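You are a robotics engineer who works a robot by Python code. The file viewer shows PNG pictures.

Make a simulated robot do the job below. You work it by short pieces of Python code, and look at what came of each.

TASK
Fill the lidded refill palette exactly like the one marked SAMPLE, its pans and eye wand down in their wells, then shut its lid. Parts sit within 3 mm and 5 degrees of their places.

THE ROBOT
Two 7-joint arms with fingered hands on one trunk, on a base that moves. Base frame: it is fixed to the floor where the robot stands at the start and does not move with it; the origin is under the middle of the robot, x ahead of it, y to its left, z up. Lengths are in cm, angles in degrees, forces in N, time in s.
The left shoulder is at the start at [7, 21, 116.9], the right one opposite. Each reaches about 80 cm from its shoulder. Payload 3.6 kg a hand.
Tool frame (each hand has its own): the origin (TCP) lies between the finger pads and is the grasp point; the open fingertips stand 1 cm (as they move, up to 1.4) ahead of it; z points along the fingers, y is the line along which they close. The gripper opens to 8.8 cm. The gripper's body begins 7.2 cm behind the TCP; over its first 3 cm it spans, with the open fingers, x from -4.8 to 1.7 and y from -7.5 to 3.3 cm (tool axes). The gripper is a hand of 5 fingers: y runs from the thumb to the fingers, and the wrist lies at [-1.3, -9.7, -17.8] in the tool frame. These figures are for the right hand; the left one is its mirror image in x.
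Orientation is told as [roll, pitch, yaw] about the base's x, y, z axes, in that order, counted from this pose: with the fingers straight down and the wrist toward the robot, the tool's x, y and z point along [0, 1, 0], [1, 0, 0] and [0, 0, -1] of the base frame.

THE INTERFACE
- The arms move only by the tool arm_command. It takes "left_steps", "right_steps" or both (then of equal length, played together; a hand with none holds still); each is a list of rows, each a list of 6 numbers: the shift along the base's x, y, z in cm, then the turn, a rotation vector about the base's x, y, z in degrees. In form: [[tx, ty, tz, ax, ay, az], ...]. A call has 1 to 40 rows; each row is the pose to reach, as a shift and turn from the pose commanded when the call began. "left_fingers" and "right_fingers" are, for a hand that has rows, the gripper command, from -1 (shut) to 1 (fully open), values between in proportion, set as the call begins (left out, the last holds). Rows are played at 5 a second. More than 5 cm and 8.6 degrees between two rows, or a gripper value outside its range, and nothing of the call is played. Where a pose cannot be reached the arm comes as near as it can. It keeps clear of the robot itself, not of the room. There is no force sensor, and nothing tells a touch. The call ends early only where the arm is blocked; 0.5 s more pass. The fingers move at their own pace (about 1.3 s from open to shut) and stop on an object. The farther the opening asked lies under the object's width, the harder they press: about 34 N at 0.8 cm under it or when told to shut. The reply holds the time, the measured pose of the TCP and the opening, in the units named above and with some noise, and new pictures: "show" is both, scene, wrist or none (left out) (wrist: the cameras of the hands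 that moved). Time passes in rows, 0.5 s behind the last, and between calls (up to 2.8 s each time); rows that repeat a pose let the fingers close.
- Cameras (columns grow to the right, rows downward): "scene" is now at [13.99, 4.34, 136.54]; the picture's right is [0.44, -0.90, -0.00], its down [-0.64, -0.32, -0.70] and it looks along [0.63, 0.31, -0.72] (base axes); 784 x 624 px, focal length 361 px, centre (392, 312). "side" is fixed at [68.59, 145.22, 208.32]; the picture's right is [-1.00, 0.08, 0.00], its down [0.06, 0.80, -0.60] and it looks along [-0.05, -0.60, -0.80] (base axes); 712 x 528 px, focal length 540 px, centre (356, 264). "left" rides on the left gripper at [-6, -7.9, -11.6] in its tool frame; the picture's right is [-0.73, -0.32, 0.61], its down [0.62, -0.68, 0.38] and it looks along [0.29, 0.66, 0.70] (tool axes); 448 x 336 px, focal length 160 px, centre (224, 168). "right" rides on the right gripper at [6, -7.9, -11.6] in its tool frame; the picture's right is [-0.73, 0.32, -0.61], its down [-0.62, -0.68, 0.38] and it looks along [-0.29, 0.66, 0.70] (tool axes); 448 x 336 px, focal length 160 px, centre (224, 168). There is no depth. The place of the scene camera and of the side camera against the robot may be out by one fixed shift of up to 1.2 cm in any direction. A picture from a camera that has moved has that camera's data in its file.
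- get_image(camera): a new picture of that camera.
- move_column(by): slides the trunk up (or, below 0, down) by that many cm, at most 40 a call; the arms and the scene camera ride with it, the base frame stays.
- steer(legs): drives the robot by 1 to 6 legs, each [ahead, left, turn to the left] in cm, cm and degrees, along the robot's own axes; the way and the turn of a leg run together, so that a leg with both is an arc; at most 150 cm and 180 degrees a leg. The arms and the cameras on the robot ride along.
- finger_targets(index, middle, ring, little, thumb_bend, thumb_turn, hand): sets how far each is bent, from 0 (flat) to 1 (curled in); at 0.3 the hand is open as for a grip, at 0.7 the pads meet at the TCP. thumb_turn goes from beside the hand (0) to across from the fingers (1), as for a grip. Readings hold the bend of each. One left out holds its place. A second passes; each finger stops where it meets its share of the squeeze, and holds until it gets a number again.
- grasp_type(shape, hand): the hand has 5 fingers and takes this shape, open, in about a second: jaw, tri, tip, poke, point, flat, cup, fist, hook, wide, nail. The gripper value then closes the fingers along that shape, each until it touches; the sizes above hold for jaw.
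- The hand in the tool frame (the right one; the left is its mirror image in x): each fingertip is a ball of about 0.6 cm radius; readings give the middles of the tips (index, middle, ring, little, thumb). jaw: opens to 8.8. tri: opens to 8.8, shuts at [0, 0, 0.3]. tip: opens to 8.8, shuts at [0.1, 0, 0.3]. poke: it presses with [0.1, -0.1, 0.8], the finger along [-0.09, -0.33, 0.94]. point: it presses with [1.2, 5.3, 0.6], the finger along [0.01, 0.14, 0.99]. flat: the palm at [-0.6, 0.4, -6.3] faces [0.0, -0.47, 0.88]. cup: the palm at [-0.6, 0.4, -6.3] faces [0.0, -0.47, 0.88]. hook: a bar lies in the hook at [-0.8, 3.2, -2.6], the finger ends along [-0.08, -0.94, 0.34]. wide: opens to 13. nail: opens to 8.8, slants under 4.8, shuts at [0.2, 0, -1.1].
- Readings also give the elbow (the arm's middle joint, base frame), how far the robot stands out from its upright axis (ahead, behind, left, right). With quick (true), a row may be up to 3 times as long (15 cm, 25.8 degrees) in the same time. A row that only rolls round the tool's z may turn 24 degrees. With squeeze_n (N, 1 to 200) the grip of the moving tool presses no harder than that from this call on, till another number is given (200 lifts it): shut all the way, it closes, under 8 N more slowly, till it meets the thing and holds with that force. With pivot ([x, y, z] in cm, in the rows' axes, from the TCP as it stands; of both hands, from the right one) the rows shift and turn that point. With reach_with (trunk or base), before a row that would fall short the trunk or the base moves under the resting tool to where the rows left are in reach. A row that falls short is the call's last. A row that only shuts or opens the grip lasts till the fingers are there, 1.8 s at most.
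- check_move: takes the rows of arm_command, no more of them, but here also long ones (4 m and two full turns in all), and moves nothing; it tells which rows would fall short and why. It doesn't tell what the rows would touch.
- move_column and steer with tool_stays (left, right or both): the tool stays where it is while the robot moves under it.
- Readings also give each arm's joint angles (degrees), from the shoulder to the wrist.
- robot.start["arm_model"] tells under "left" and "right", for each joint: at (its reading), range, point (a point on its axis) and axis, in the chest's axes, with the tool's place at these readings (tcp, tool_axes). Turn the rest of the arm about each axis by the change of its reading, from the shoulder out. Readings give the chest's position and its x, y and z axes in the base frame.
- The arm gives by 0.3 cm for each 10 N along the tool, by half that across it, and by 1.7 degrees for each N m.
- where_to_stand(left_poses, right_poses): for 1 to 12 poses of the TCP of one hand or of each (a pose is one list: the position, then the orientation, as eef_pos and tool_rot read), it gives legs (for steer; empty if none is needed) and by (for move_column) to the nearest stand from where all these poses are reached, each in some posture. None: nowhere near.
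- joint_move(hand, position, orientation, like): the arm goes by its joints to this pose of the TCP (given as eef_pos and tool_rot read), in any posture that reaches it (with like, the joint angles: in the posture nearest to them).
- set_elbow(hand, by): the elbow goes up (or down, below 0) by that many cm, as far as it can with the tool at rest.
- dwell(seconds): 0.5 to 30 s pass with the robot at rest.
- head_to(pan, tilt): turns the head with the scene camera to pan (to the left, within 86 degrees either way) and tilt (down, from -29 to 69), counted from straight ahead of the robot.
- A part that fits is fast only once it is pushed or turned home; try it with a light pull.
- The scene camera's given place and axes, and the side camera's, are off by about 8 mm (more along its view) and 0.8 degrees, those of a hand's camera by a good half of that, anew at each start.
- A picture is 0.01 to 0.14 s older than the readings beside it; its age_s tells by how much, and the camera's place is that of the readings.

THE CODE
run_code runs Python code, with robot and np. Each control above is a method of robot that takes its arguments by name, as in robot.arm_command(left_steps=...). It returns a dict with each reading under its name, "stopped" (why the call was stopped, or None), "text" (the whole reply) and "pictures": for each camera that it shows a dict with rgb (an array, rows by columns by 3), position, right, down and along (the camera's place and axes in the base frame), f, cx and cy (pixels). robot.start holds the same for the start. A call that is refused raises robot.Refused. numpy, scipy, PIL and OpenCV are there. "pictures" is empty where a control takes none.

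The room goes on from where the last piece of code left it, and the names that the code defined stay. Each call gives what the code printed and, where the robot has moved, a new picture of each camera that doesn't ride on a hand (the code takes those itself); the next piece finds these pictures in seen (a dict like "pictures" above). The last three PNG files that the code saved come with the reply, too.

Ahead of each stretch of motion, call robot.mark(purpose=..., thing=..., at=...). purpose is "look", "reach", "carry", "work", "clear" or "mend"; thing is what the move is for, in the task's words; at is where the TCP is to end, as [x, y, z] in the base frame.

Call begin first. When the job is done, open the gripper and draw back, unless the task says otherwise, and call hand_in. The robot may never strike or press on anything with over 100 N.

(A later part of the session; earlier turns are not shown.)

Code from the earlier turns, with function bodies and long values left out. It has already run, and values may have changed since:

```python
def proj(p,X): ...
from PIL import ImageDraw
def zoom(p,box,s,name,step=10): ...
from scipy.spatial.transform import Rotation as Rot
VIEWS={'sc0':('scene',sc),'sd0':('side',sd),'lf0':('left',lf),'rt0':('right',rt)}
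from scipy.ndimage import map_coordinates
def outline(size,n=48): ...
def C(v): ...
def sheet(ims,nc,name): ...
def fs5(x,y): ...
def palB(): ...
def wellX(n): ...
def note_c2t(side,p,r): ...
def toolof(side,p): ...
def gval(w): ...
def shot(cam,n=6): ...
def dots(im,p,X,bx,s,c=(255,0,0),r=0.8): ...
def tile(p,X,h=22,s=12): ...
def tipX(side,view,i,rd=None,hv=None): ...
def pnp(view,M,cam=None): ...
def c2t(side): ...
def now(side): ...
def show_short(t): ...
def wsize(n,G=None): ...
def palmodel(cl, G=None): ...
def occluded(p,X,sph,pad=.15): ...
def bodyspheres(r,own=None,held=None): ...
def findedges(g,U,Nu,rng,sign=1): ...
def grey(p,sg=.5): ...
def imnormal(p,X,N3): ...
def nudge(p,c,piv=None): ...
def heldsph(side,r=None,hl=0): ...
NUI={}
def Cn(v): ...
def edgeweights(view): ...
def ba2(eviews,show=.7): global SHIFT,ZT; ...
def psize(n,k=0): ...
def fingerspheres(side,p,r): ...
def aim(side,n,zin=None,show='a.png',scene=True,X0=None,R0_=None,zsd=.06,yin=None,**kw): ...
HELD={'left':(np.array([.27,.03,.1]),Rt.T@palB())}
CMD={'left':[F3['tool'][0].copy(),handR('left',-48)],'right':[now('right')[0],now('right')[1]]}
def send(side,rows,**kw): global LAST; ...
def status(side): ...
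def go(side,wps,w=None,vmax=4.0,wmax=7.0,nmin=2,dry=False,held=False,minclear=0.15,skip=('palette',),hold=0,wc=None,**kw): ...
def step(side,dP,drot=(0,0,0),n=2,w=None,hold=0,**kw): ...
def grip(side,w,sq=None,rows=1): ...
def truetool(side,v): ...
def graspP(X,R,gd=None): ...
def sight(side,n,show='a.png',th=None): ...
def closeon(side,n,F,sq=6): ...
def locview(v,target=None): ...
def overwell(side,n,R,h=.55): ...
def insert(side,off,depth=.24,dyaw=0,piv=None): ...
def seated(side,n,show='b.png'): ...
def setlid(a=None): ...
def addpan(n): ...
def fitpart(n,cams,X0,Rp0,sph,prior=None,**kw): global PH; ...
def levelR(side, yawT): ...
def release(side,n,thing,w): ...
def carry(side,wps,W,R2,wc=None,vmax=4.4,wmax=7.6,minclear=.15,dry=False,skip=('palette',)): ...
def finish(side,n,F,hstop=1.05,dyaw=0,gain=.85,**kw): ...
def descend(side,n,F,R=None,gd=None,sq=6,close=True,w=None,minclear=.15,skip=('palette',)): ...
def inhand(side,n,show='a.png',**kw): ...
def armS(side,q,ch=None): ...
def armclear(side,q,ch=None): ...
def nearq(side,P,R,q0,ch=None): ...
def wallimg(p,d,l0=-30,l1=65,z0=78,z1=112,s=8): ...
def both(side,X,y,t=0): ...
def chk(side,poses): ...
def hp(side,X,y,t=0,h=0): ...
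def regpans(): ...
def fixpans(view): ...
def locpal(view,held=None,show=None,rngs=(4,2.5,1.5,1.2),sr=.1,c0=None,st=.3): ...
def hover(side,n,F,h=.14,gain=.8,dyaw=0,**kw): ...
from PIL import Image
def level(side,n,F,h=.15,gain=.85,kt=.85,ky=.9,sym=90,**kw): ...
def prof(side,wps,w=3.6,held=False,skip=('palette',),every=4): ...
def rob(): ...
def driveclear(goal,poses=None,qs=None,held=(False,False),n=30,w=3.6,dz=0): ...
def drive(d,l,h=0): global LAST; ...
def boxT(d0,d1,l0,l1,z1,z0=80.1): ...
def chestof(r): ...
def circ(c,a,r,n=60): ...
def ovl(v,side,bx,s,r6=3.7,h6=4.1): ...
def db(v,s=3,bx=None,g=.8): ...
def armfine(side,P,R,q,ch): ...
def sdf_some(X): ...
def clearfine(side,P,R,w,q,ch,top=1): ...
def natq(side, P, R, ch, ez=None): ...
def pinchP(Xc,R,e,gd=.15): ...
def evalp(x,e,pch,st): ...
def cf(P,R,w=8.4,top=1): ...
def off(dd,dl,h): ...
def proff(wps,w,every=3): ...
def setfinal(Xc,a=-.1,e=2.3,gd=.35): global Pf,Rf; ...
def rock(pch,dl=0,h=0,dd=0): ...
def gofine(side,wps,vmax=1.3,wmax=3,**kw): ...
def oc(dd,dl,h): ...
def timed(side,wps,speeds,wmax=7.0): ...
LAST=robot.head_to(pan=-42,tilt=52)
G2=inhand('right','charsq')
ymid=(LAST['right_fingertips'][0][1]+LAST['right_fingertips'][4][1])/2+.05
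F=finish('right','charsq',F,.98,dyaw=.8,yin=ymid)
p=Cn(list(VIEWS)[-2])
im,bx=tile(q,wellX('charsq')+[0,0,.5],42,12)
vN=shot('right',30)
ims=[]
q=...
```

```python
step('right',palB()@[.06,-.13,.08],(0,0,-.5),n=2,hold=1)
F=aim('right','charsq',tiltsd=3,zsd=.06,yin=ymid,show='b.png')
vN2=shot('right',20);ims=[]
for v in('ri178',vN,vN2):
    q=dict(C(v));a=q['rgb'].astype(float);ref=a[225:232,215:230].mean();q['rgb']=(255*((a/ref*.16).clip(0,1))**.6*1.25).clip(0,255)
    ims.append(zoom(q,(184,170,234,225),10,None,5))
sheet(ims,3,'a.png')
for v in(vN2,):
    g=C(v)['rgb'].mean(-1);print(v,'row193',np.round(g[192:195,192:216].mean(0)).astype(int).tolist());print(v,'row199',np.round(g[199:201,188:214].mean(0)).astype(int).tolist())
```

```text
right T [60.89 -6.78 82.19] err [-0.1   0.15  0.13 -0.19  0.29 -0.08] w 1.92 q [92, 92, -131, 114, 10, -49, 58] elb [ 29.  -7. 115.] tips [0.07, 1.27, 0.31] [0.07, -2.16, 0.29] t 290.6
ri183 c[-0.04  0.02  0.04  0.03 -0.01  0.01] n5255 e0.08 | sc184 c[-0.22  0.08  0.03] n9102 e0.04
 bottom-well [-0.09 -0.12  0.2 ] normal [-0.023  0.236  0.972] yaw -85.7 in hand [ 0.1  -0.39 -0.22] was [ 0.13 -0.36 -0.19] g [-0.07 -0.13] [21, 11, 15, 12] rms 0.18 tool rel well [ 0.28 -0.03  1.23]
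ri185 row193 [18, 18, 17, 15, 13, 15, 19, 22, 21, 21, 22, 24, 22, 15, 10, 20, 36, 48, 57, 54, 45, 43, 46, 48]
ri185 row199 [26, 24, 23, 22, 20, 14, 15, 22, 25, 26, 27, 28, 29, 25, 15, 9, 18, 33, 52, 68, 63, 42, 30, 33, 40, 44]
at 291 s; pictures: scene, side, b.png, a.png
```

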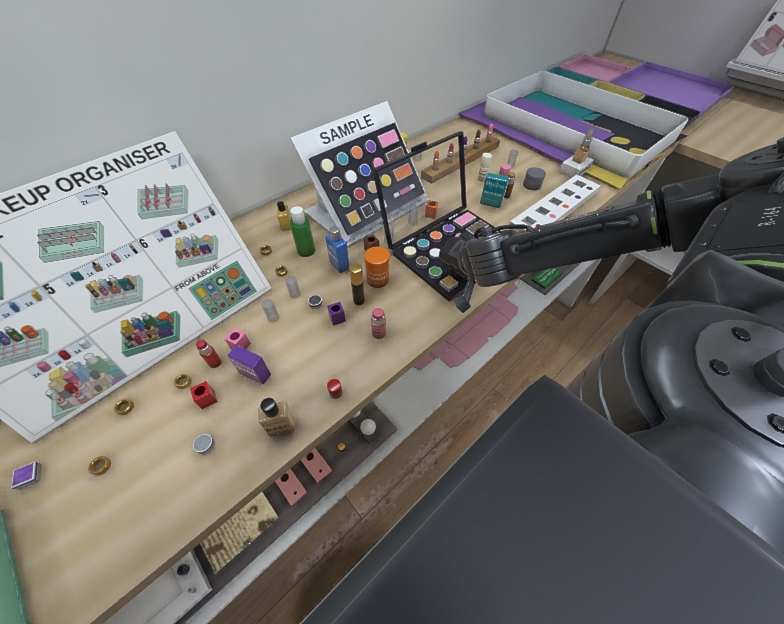

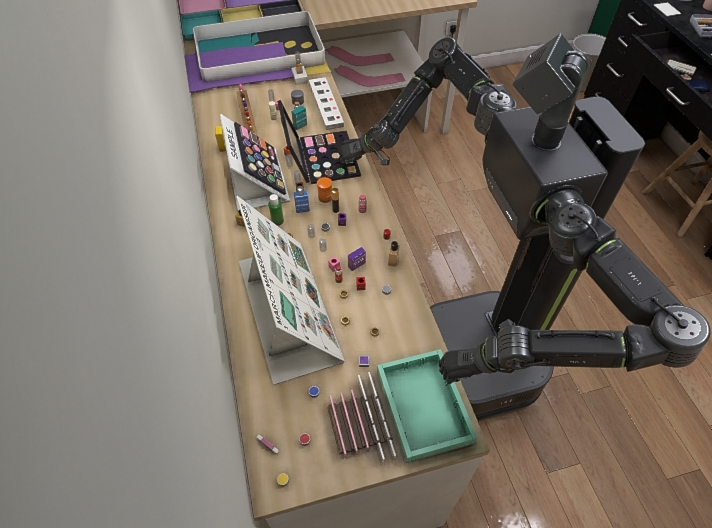

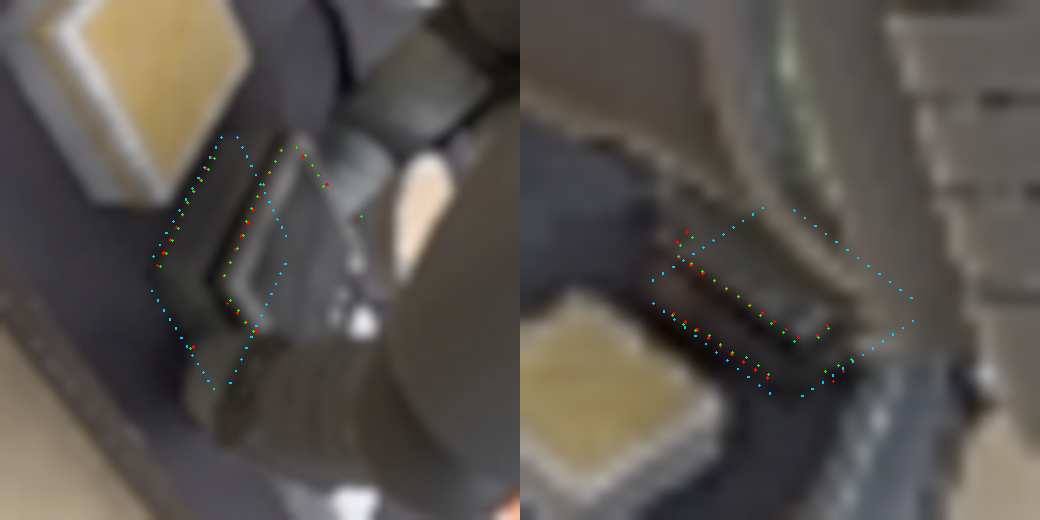

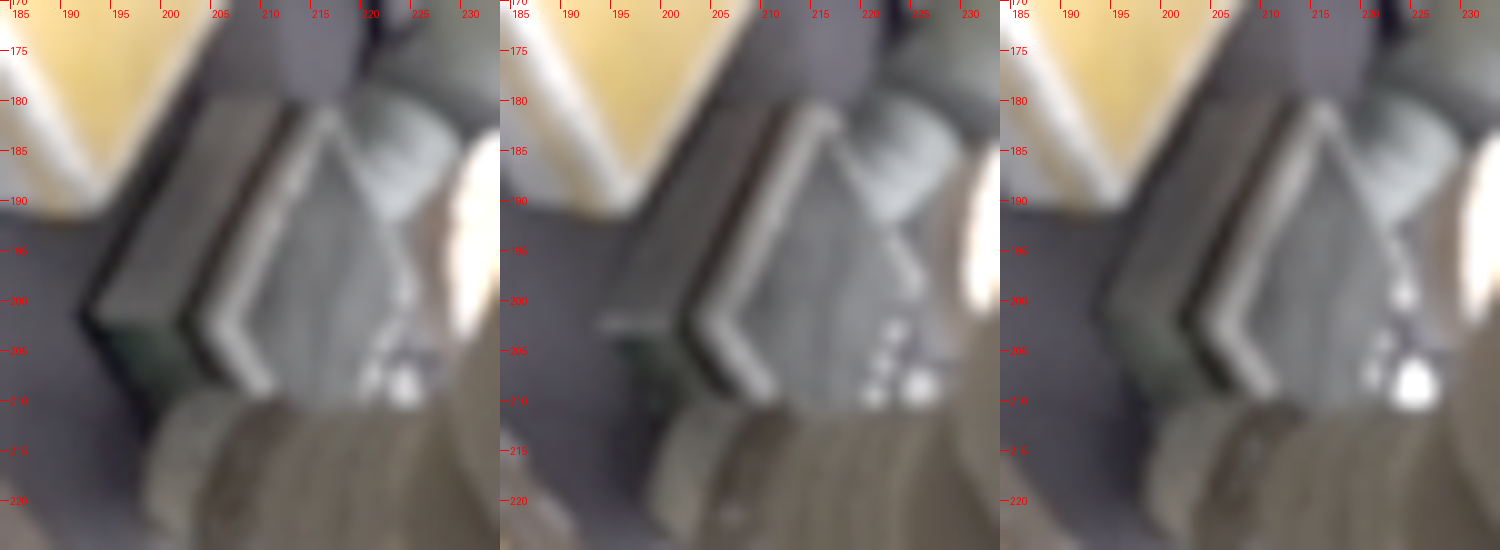

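```python
HELD['right']=(np.array([.08,-.34,-.12]),G2['R'].T@G2['R']@HELD['right'][1])
import matplotlib; matplotlib.use('Agg')
import matplotlib.pyplot as plt
from scipy.ndimage import map_coordinates
fig,ax=plt.subplots(1,2,figsize=(13,6))
for v in('ri173','ri178',vN,vN2):
    if v not in NUI: p,c,ne,e=locpal(v,heldsph('right'));NUI[v]=c
    p=Cn(v);g=p['rgb'].astype(float).mean(-1);g=g/g[225:232,215:230].mean();Wx=wellX('charsq');B=palB();hw=wsize('charsq')[0]
    s=np.linspace(-.6,1.2,91)
    for k,(o,t,n) in enumerate([(B@[0,hw,0],B[:,0],-B[:,1]),(B@[-hw,0,0],B[:,1],B[:,0])]):
        ts=np.linspace(-1,1,15) if k==0 else np.linspace(.45,1.1,8)
        X=Wx+o+ts[:,None,None]*t+s[None,:,None]*n;U=proj(p,X.reshape(-1,3));val=map_coordinates(g,[U[:,1]-.5,U[:,0]-.5],order=3).reshape(len(ts),-1).mean(0)
        ax[k].plot(s,val,label=v)
    print(v,((p['position']-Wx)@B).round(2))
ax[0].set_title('left');ax[1].set_title('front');ax[0].legend();ax[0].grid();ax[1].grid();plt.savefig('a.png');plt.close();print(wsize('charsq'),psize('charsq'))
```

```text
Traceback (most recent call last):
  File "code148", line 2, in <module>
    import matplotlib; matplotlib.use('Agg')
    ^^^^^^^^^^^^^^^^^
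ModuleNotFoundError: No module named 'matplotlib'
at 291 s; pictures: none, as the robot has not moved
```

```python
from scipy.ndimage import map_coordinates
im=Image.new('RGB',(1400,600),'white');D=ImageDraw.Draw(im);cols=['gray','blue','red','green']
s=np.linspace(-.6,1.2,91)
for k in(0,1):
    for x in np.arange(-.6,1.21,.2): D.line([(k*700+30+(x+.6)*350,0),(k*700+30+(x+.6)*350,580)],fill=(0,0,0) if abs(x)<.01 else (220,220,220));D.text((k*700+25+(x+.6)*350,583),'%.1f'%x,fill='black')
for v,col in zip(('ri173','ri178',vN,vN2),cols):
    if v not in NUI: p,c,ne,e=locpal(v,heldsph('right'));NUI[v]=c
    p=Cn(v);g=p['rgb'].astype(float).mean(-1);g=g/g[225:232,215:230].mean();Wx=wellX('charsq');B=palB();hw=wsize('charsq')[0]
    for k,(o,t,n) in enumerate([(B@[0,hw,0],B[:,0],-B[:,1]),(B@[-hw,0,0],B[:,1],B[:,0])]):
        ts=np.linspace(-1,.6,15) if k==0 else np.linspace(.55,1.1,8)
        dirn=Wx-p['position'];dirn[2]=0;dirn/=dirn@n
        X=Wx+o+ts[:,None,None]*t+s[None,:,None]*dirn;U=proj(p,X.reshape(-1,3));val=map_coordinates(g,[U[:,1]-.5,U[:,0]-.5],order=3).reshape(len(ts),-1).mean(0)
        D.line([(k*700+30+(a+.6)*350,580-b*350) for a,b in zip(s,val)],fill=col,width=2)
    print(v,col,((p['position']-Wx)@B).round(2))
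im.save('a.png');print(wsize('charsq'),psize('charsq'))
```

```text
ri173 gray [-8.71 10.04  8.87]
ri178 blue [-7.8  10.33  8.06]
ri182 red [-7.99 10.41  7.94]
ri185 green [-7.87 10.39  8.05]
(1.3620384690301555, 1.3620384690301555) (1.3, 1.3)
at 291 s; pictures: a.png
```

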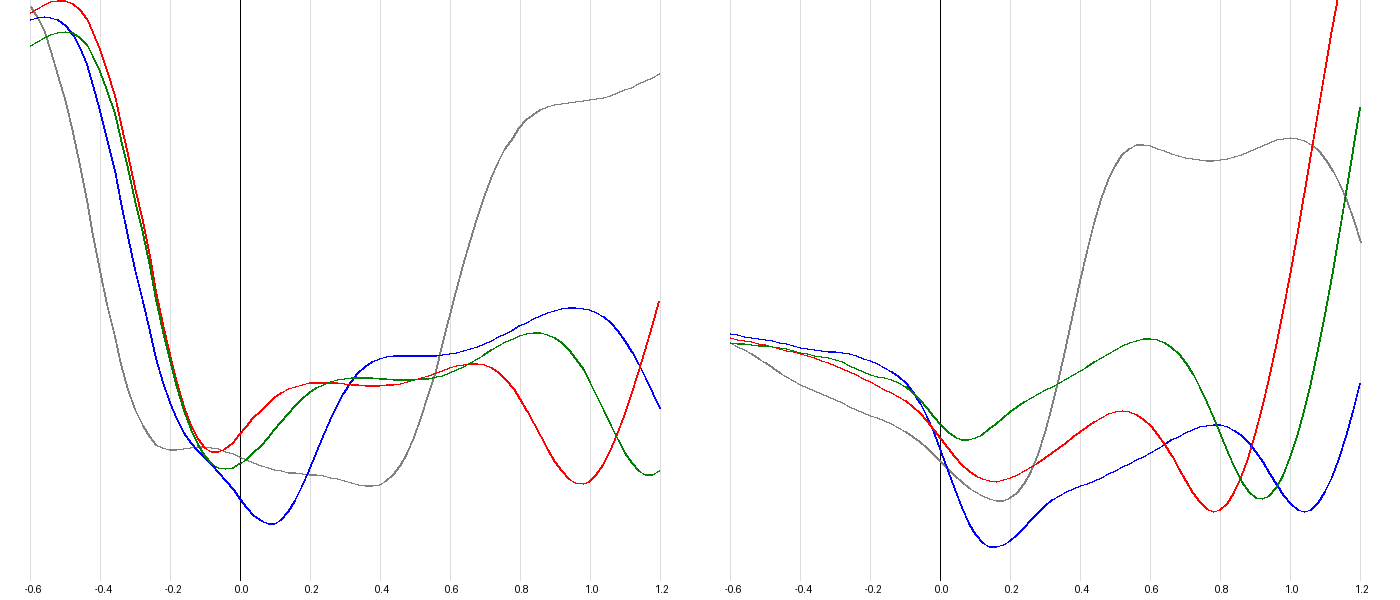

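```python
def stripes(v):
    p,c,ne,e=locpal(v,heldsph('right'));NUI[v]=c;g=p['rgb'].astype(float).mean(-1);Wx=wellX('charsq');B=palB();hw=wsize('charsq')[0];out=[];s=np.linspace(.2,1.5,131)
    for k,(o,t,n) in enumerate([(B@[0,hw,0],B[:,0],-B[:,1]),(B@[-hw,0,0],B[:,1],B[:,0])]):
        dirn=Wx-p['position'];dirn[2]=0;dirn/=dirn@n;r_=[]
        for ts in ([np.linspace(-1,-.3,6),np.linspace(.2,.9,6)] if k==0 else [np.linspace(.55,1.1,8)]):
            X=Wx+o+ts[:,None,None]*t+s[None,:,None]*dirn;U=proj(p,X.reshape(-1,3));val=map_coordinates(g,[U[:,1]-.5,U[:,0]-.5],order=3).reshape(len(ts),-1).mean(0);r_.append(round(float(s[val.argmin()]),2))
        out.append(r_)
    Pt,Rt=toolof('right',VIEWS[v][1]);Rd=Rot.from_rotvec(np.radians(c[3:])).as_matrix();o=C(v)['position'];Pt=o+Rd@(Pt-o)+c[:3]
    print(v,'stripe left(near,far)',out[0],'front',out[1],'tool',((Pt-Wx)@B).round(2))
for v in('ri178',vN,vN2): stripes(v)
step('right',palB()@[-.02,-.05,-.12],n=2,hold=1)
vN3=shot('right',20);stripes(vN3);ims=[]
for v in(vN,vN2,vN3):
    q=dict(C(v));a=q['rgb'].astype(float);ref=a[225:232,215:230].mean();q['rgb']=(255*((a/ref*.16).clip(0,1))**.6*1.25).clip(0,255)
    ims.append(zoom(q,(184,170,234,225),10,None,5))
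sheet(ims,3,'a.png')
```

```text
ri178 stripe left(near,far) [1.34, 1.34] front [0.2] tool [ 0.39 -0.08  1.29]
ri182 stripe left(near,far) [1.0, 0.93] front [0.78] tool [0.27 0.06 1.16]
ri185 stripe left(near,far) [1.19, 1.15] front [0.92] tool [ 0.28 -0.03  1.23]
right T [60.9  -6.81 82.13] err [-0.07  0.18  0.19 -0.32  0.19 -0.14] w 1.76 q [92, 92, -131, 115, 9, -49, 59] elb [ 29.  -7. 115.] tips [0.07, 1.43, 0.43] [0.14, -2.03, 0.34] t 291.5
ri186 stripe left(near,far) [1.0, 0.97] front [0.81] tool [0.25 0.03 1.19]
at 292 s; pictures: scene, side, a.png
```

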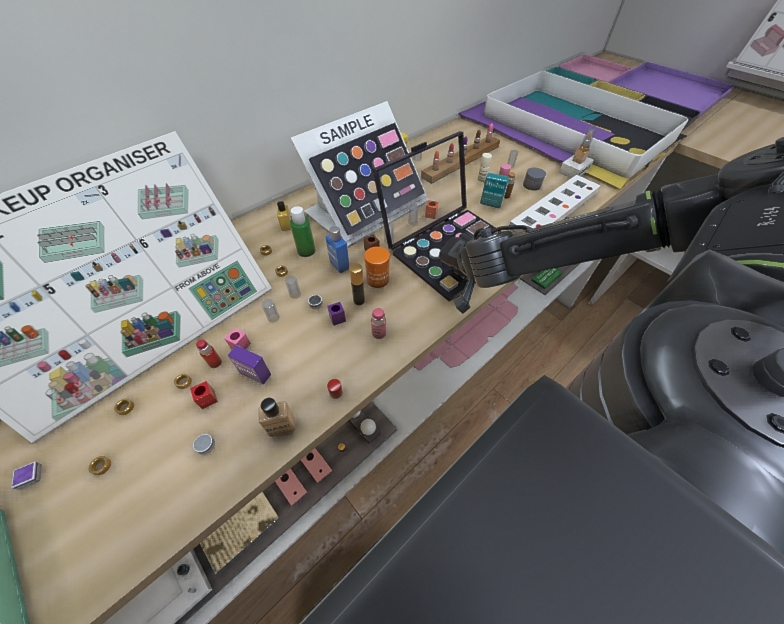

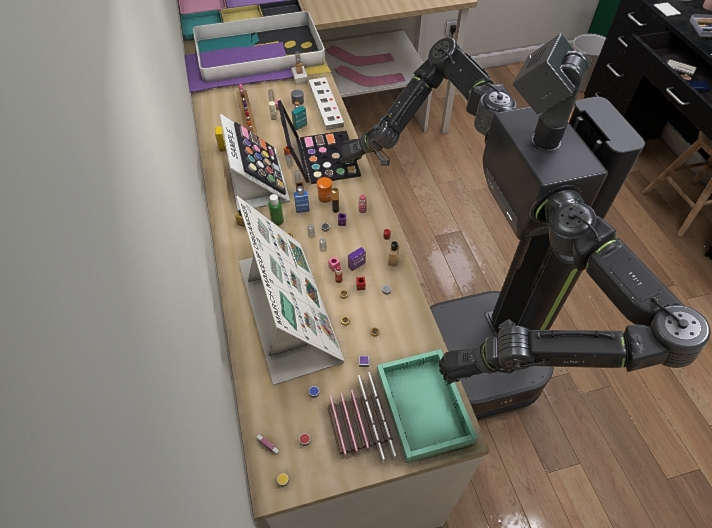

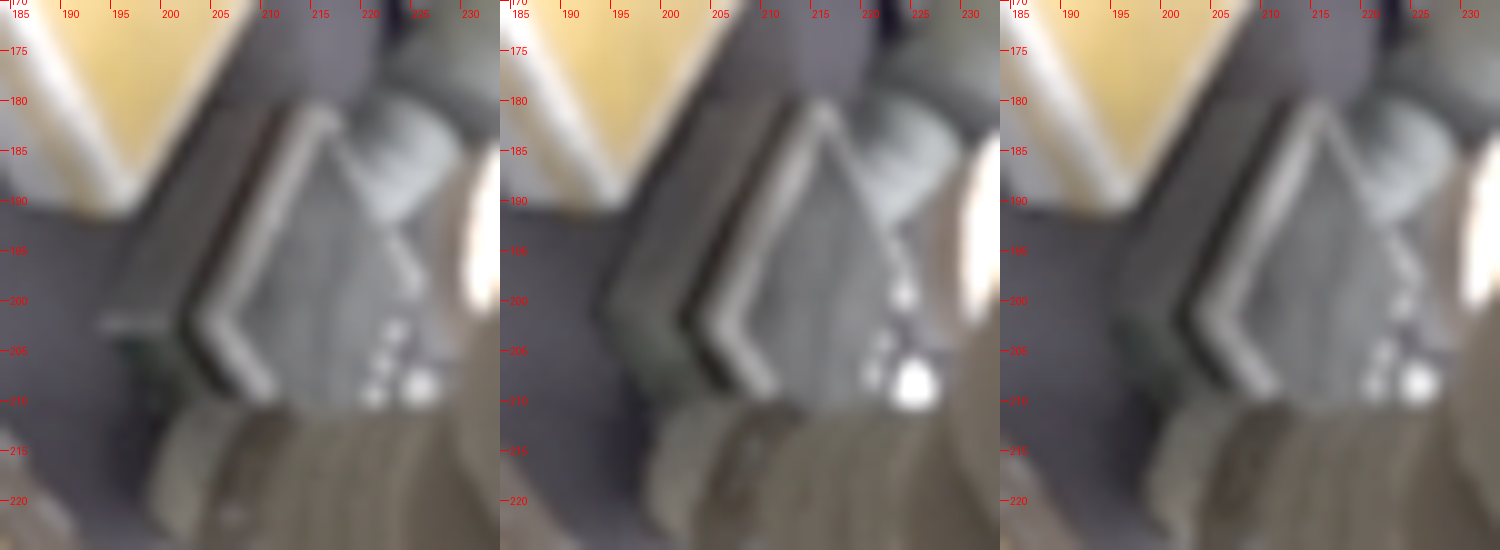

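```python
ok=release('right','charsq','charcoal square pan',3.6);print(ok)
vN4=shot('right',20);stripes(vN4);ims=[]
for v in(vN3,vN4):
    q=dict(C(v));a=q['rgb'].astype(float);ref=a[225:232,215:230].mean();q['rgb']=(255*((a/ref*.16).clip(0,1))**.6*1.25).clip(0,255)
    ims.append(zoom(q,(164,150,240,230),9,None,5))
sheet(ims,2,'a.png')
```

```text
right T [60.83 -6.87 81.99] err [-0.14  0.12 -0.01 -0.2   0.2  -0.07] w 3.9 q [92, 92, -131, 114, 9, -49, 59] elb [ 29.  -7. 115.] tips [0.01, 2.37, 0.29] [0.0, -2.82, 0.32] t 293.8
ri187 seated? top-well [0.03 0.03 0.99] normal [0.003 0.202 0.979] yaw 1.8 [-0.18] [33] 0.1
False
ri188 stripe left(near,far) [0.62, 0.56] front [0.45] tool [ 0.24 -0.06  1.03]
at 294 s; pictures: scene, side, b.png, a.png
```

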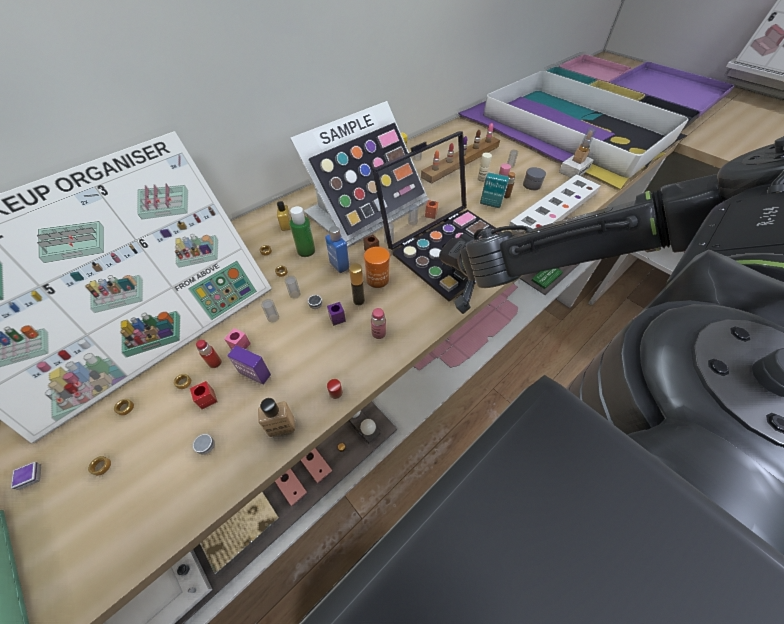

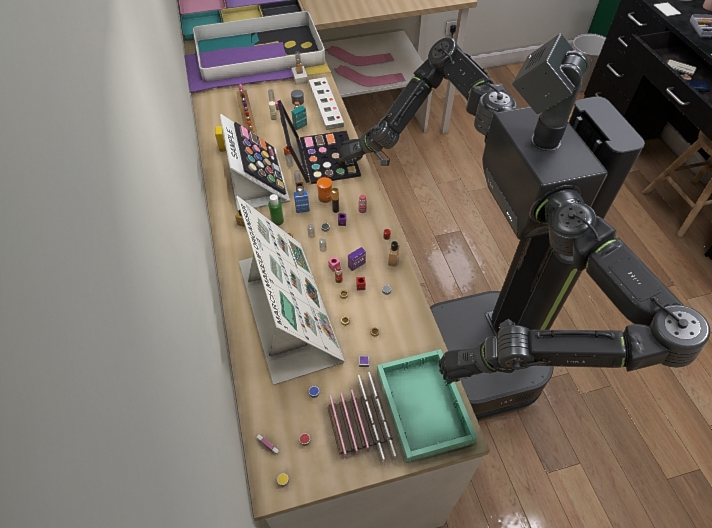

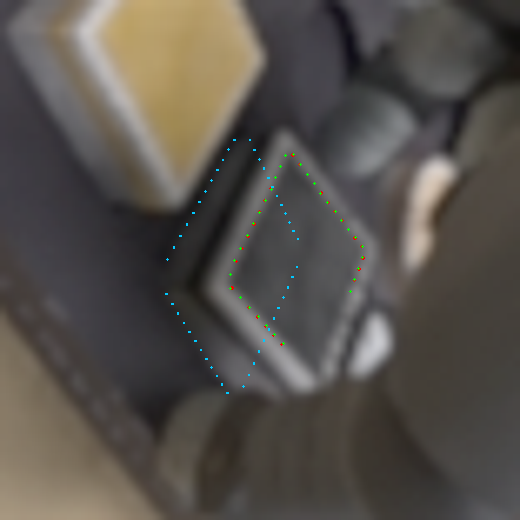

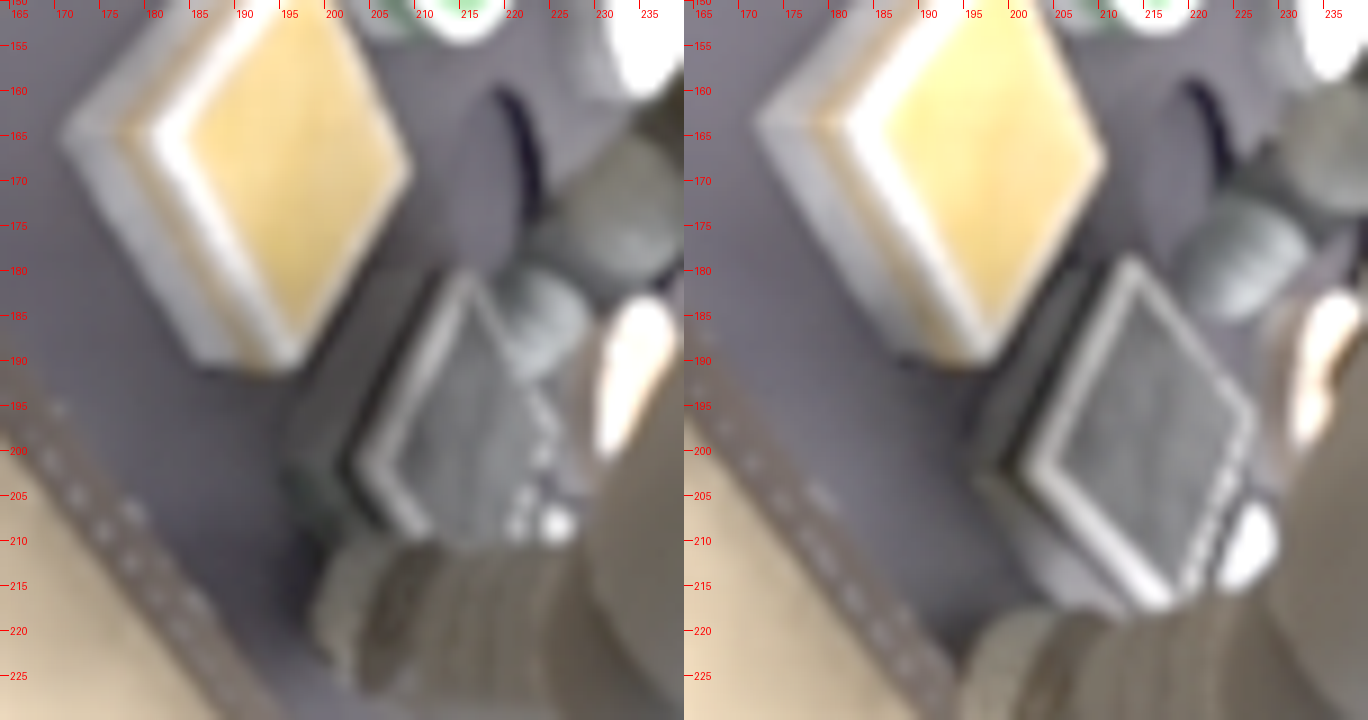

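```python
robot.mark(purpose='mend',thing='charcoal square pan',at=(CMD['right'][0]+palB()@[0,.1,0]).round(1).tolist())
grip('right',0,6)
vM=shot('right',12);stripes(vM)
B=palB();Pc,Rc=CMD['right'];Q=Rc@[0,0,.33]
def row(dl,dz,ang):
    Rd=Rot.from_rotvec(np.radians(B[:,0]*ang)).as_matrix();return np.r_[B@[0,dl,dz]+Q-Rd@Q,B[:,0]*ang]
send('right',[row(.14,.02,0),row(.24,.02,1),row(.22,0,4.5),row(.17,-.03,8),row(.15,-.04,9.5),row(.15,-.04,9.5)]);status('right')
vN5=shot('right',20);stripes(vN5);ims=[]
for v in(vM,vN5):
    q=dict(C(v));a=q['rgb'].astype(float);ref=a[225:232,215:230].mean();q['rgb']=(255*((a/ref*.16).clip(0,1))**.6*1.25).clip(0,255)
    ims.append(zoom(q,(164,150,240,230),9,None,5))
sheet(ims,2,'a.png')
p=Cn(vN5);G=fitpart('charsq',[p],wellX('charsq')+[0,0,.9],B,fingerspheres('right',p,LAST),show='b.png',bottom=False,tiltsd=10,prior=lambda X:[((X-wellX('charsq'))@B)[0]/.03],gin=-.19)
Rl=B.T@G['R'];print(((G['X']-wellX('charsq'))@B).round(2),Rl[:,2].round(3),np.degrees(np.arctan2(Rl[1,0],Rl[0,0])),G['g'],G['n'],G['rms'])
```

```text
right T [60.85 -6.8  82.04] err [-0.12  0.19  0.04 -0.2   0.16 -0.09] w 3.19 q [92, 92, -131, 114, 9, -49, 59] elb [ 29.  -7. 115.] tips [0.01, 1.49, 0.23] [0.01, -2.67, 0.32] t 295.2
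ri189 stripe left(near,far) [0.56, 0.59] front [0.43] tool [ 0.16 -0.08  1.01]
right T [60.72 -6.83 82.05] err [-0.25  0.05  0.07 -0.13  0.26 -0.14] w 2.89 q [92, 95, -128, 112, 20, -38, 53] elb [ 27.  -7. 115.] tips [0.02, 1.43, 0.17] [-0.02, -2.72, 0.32] t 296.9
ri190 stripe left(near,far) [0.42, 0.49] front [0.31] tool [ 0.12 -0.08  1.14]
[ 0.   -0.07  0.98] [-0.085  0.244  0.966] -0.41059381389900906 [-0.2] [25] 0.07485136629411997
at 303 s; pictures: scene, side, a.png, b.png
```

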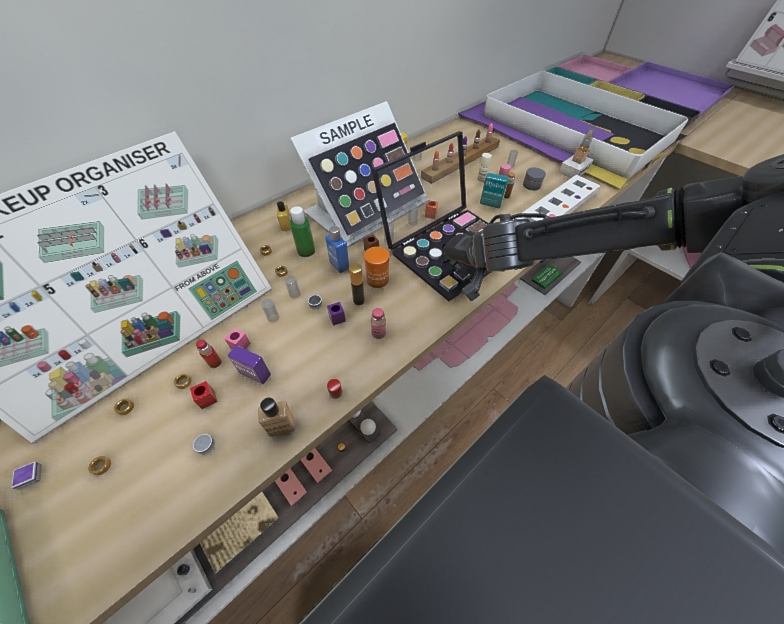

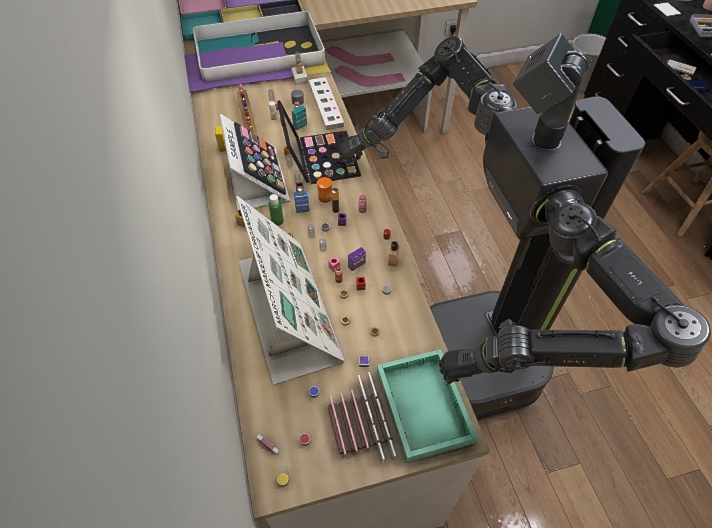

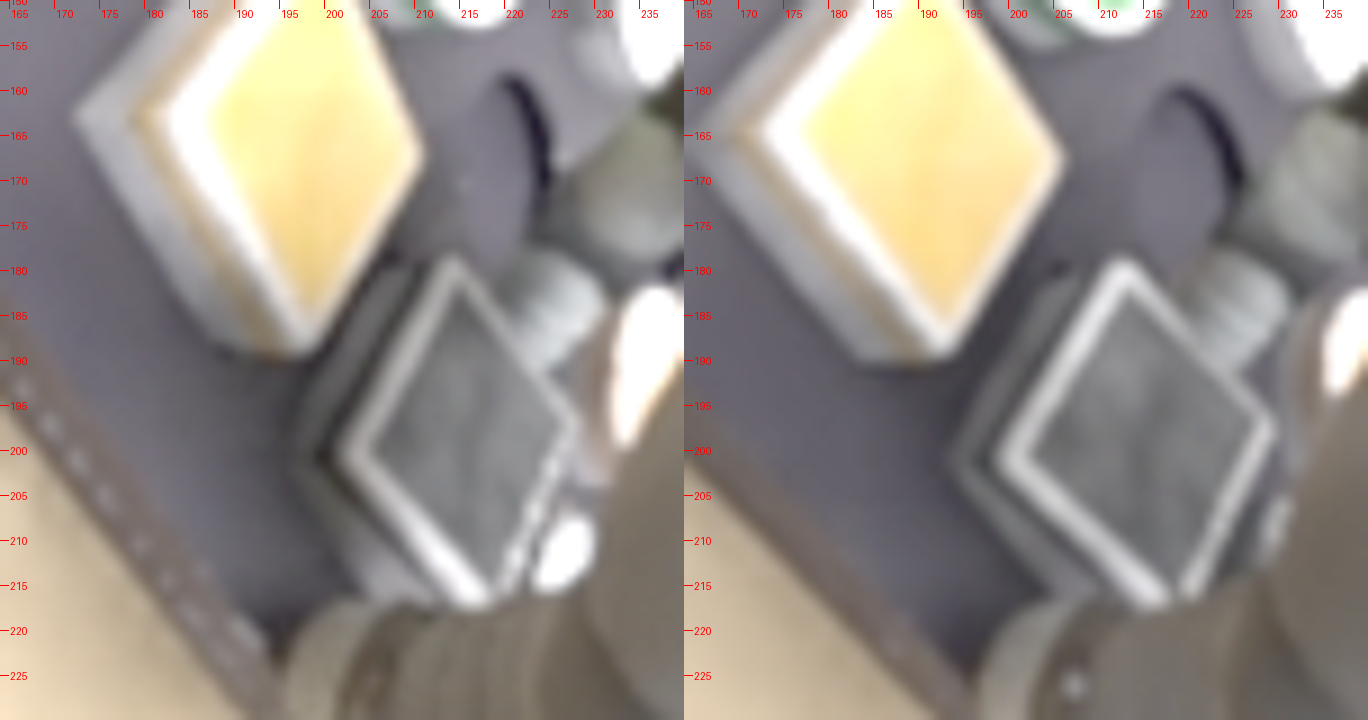

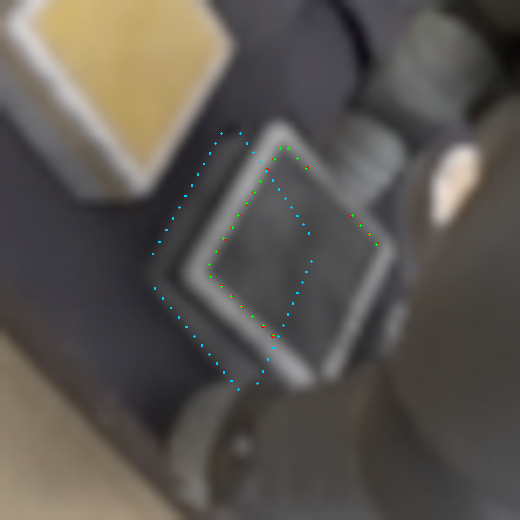

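```python
print('palette check',[ (v,NUI[v].round(2)) for v in (vN3,vN5)])
send('right',[[0,0,.16,0,0,0]]*5,right_fingers=gval(0));status('right')
def look2(prev):
    v=shot('right',16);stripes(v);ims=[]
    for u in(prev,v):
        q=dict(C(u));a=q['rgb'].astype(float);ref=a[225:232,215:230].mean();q['rgb']=(255*((a/ref*.16).clip(0,1))**.6*1.25).clip(0,255)
        ims.append(zoom(q,(164,150,240,230),9,None,5))
    sheet(ims,2,'a.png');B=palB()
    p=Cn(v);G=fitpart('charsq',[p],wellX('charsq')+[0,0,.9],B,fingerspheres('right',p,LAST),show='b.png',bottom=False,tiltsd=10,prior=lambda X:[((X-wellX('charsq'))@B)[0]/.03],gin=-.19)
    Rl=B.T@G['R'];print('top',((G['X']-wellX('charsq'))@B).round(2),'bot',((G['bot']-wellX('charsq'))@B).round(2),Rl[:,2].round(3),np.degrees(np.arctan2(Rl[1,0],Rl[0,0])).round(1),G['g'],G['n'],round(G['rms'],2));return v,G
vN6,G=look2(vN5)
vs=shot('scene',8);ps,cs,ne,e=locpal(vs,heldsph('right'),rngs=(2.5,1.5,1.2));print(cs.round(2),ne,e)
```

```text
palette check [('ri186', array([-0.  ,  0.13,  0.07,  0.01,  0.03,  0.03])), ('ri190', array([-0.04,  0.08,  0.11, -0.05,  0.03,  0.07]))]
right T [60.88 -6.71 82.26] err [-0.09  0.17  0.12 -0.16  0.19  0.  ] w 2.4 q [92, 95, -128, 112, 20, -38, 53] elb [ 27.  -7. 115.] tips [0.01, 1.39, 0.34] [-0.13, -2.18, 0.2] t 306.8
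ri191 stripe left(near,far) [0.47, 0.51] front [0.52] tool [ 0.27 -0.02  1.29]
top [0.   0.13 1.16] bot [ 0.11 -0.06 -0.02] [-0.092  0.155  0.984] 1.0 [-0.22] [31] 0.08
[-0.26  0.1   0.03  0.02 -0.01 -0.04] 10111 0.05268019614968132
at 307 s; pictures: scene, side, a.png, b.png
```

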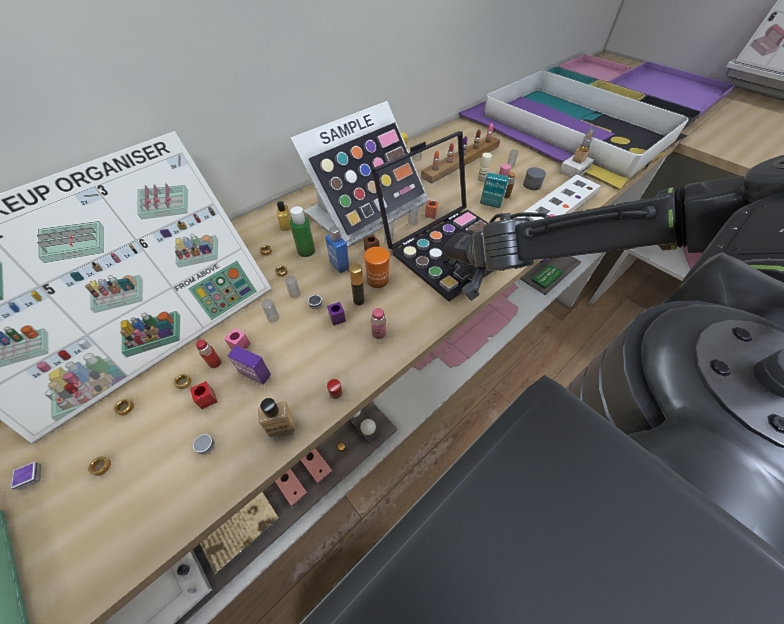

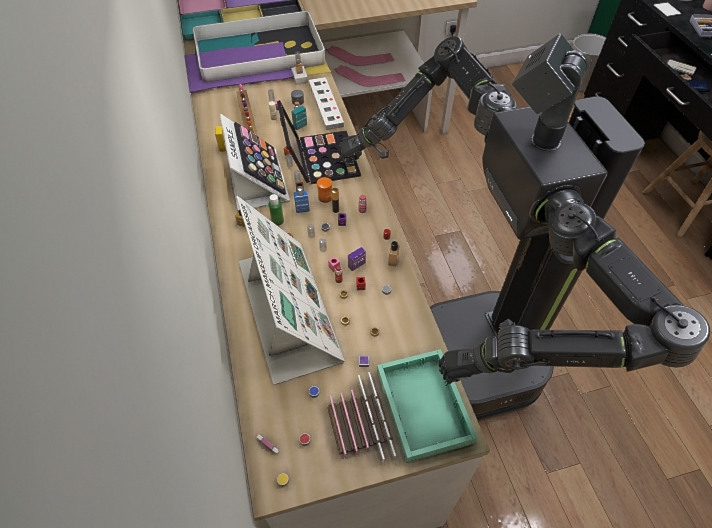

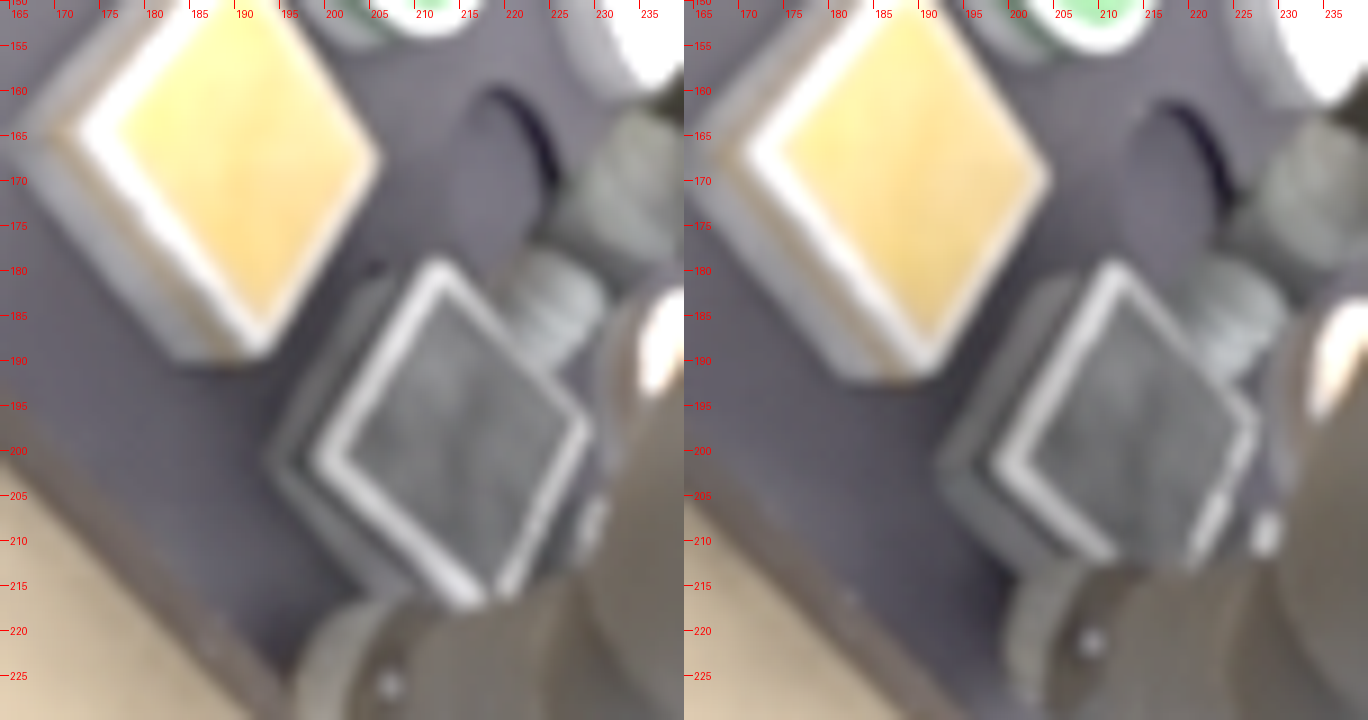

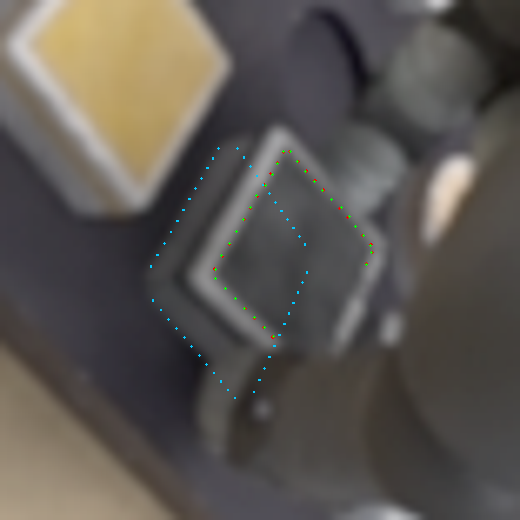

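```python
B=palB();Pc,Rc=CMD['right'];Q=Rc@[0,-.3,.33]
def row(dd,dl,dz,ang):
    Rd=Rot.from_rotvec(np.radians(B[:,0]*ang)).as_matrix();return np.r_[B@[dd,dl,dz]+Q-Rd@Q,B[:,0]*ang]
send('right',[row(-.07,.12,0,1),row(-.13,.2,-.02,3.5),row(-.14,.2,-.04,5),row(-.14,.2,-.04,5)]);status('right')
vN7,G=look2(vN6)
```

```text
right T [60.85 -6.68 82.21] err [ 0.01  0.03  0.1   0.01 -0.1   0.09] w 2.38 q [92, 97, -126, 110, 26, -33, 49] elb [ 26.  -7. 115.] tips [0.15, 1.3, 0.33] [-0.13, -2.18, 0.2] t 308.0
ri193 stripe left(near,far) [0.2, 0.23] front [0.33] tool [0.2  0.07 1.24]
top [0.   0.13 0.99] bot [ 0.11 -0.13 -0.18] [-0.093  0.215  0.972] 1.1 [-0.2] [29] 0.09
at 308 s; pictures: scene, side, a.png, b.png
```

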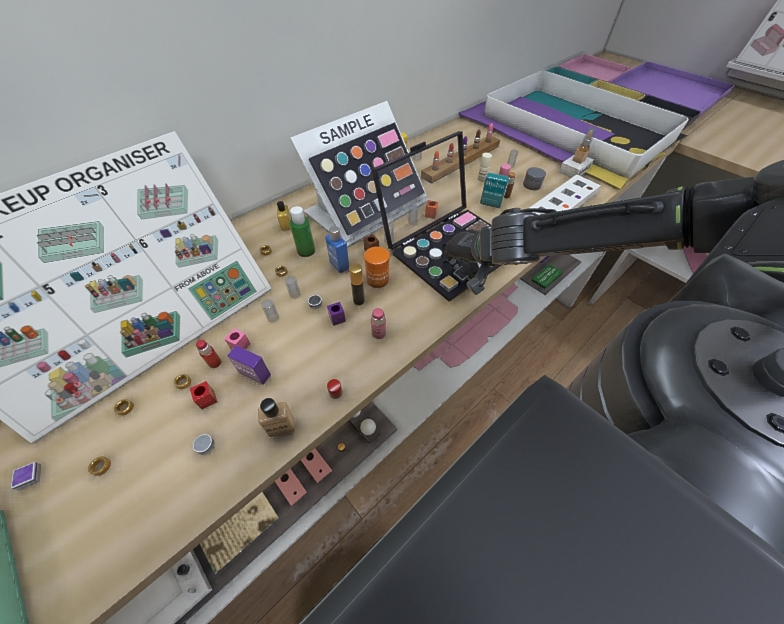

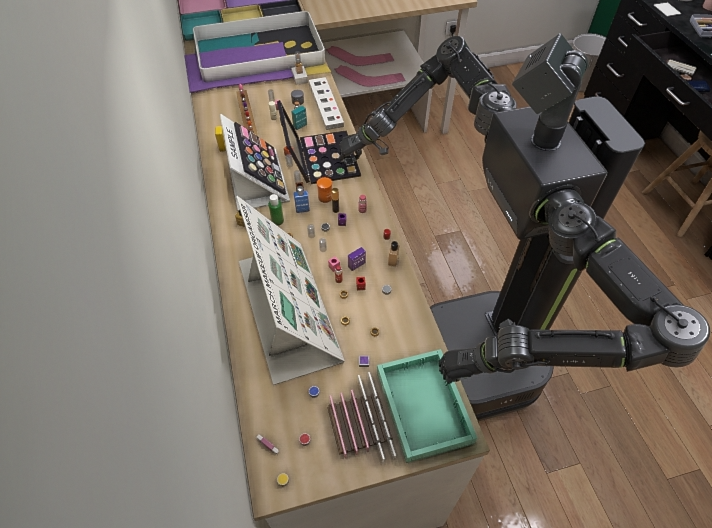

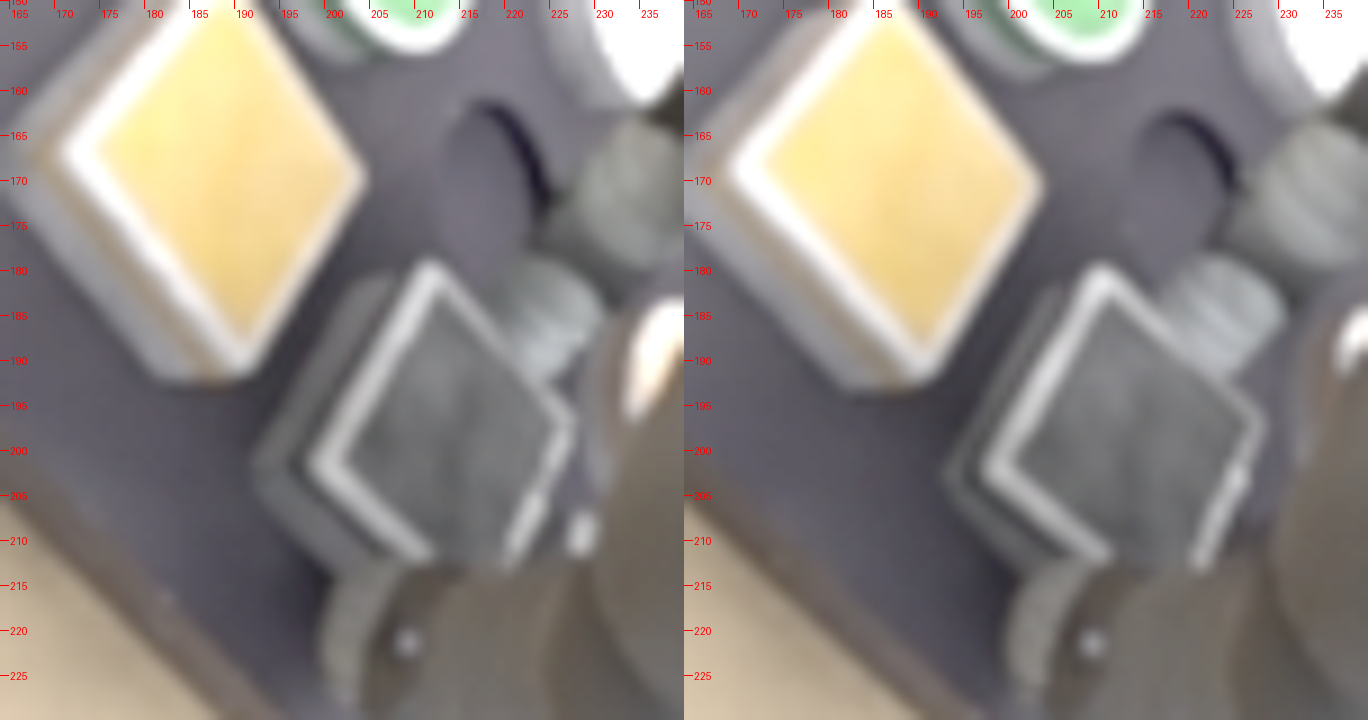

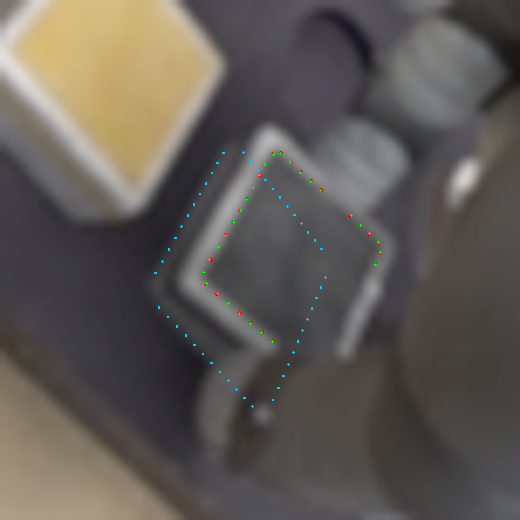

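```python
send('right',[row(.1,.08,0,0),row(.16,.17,0,1.5),row(.16,.17,-.02,2.5),row(.16,.17,-.02,2.5)]);status('right')
vN8,G=look2(vN7)
```

```text
right T [61.02 -6.59 82.14] err [ 0.01 -0.04  0.04 -0.11  0.05  0.05] w 2.17 q [92, 97, -125, 109, 30, -31, 47] elb [ 26.  -7. 115.] tips [-0.01, 1.31, 0.32] [-0.13, -2.18, 0.2] t 309.4
ri194 stripe left(near,far) [0.2, 0.2] front [0.33] tool [0.26 0.13 1.17]
top [-0.    0.15  1.  ] bot [ 0.08 -0.13 -0.17] [-0.069  0.229  0.971] -0.6 [-0.19] [27] 0.1
at 309 s; pictures: scene, side, a.png, b.png
```

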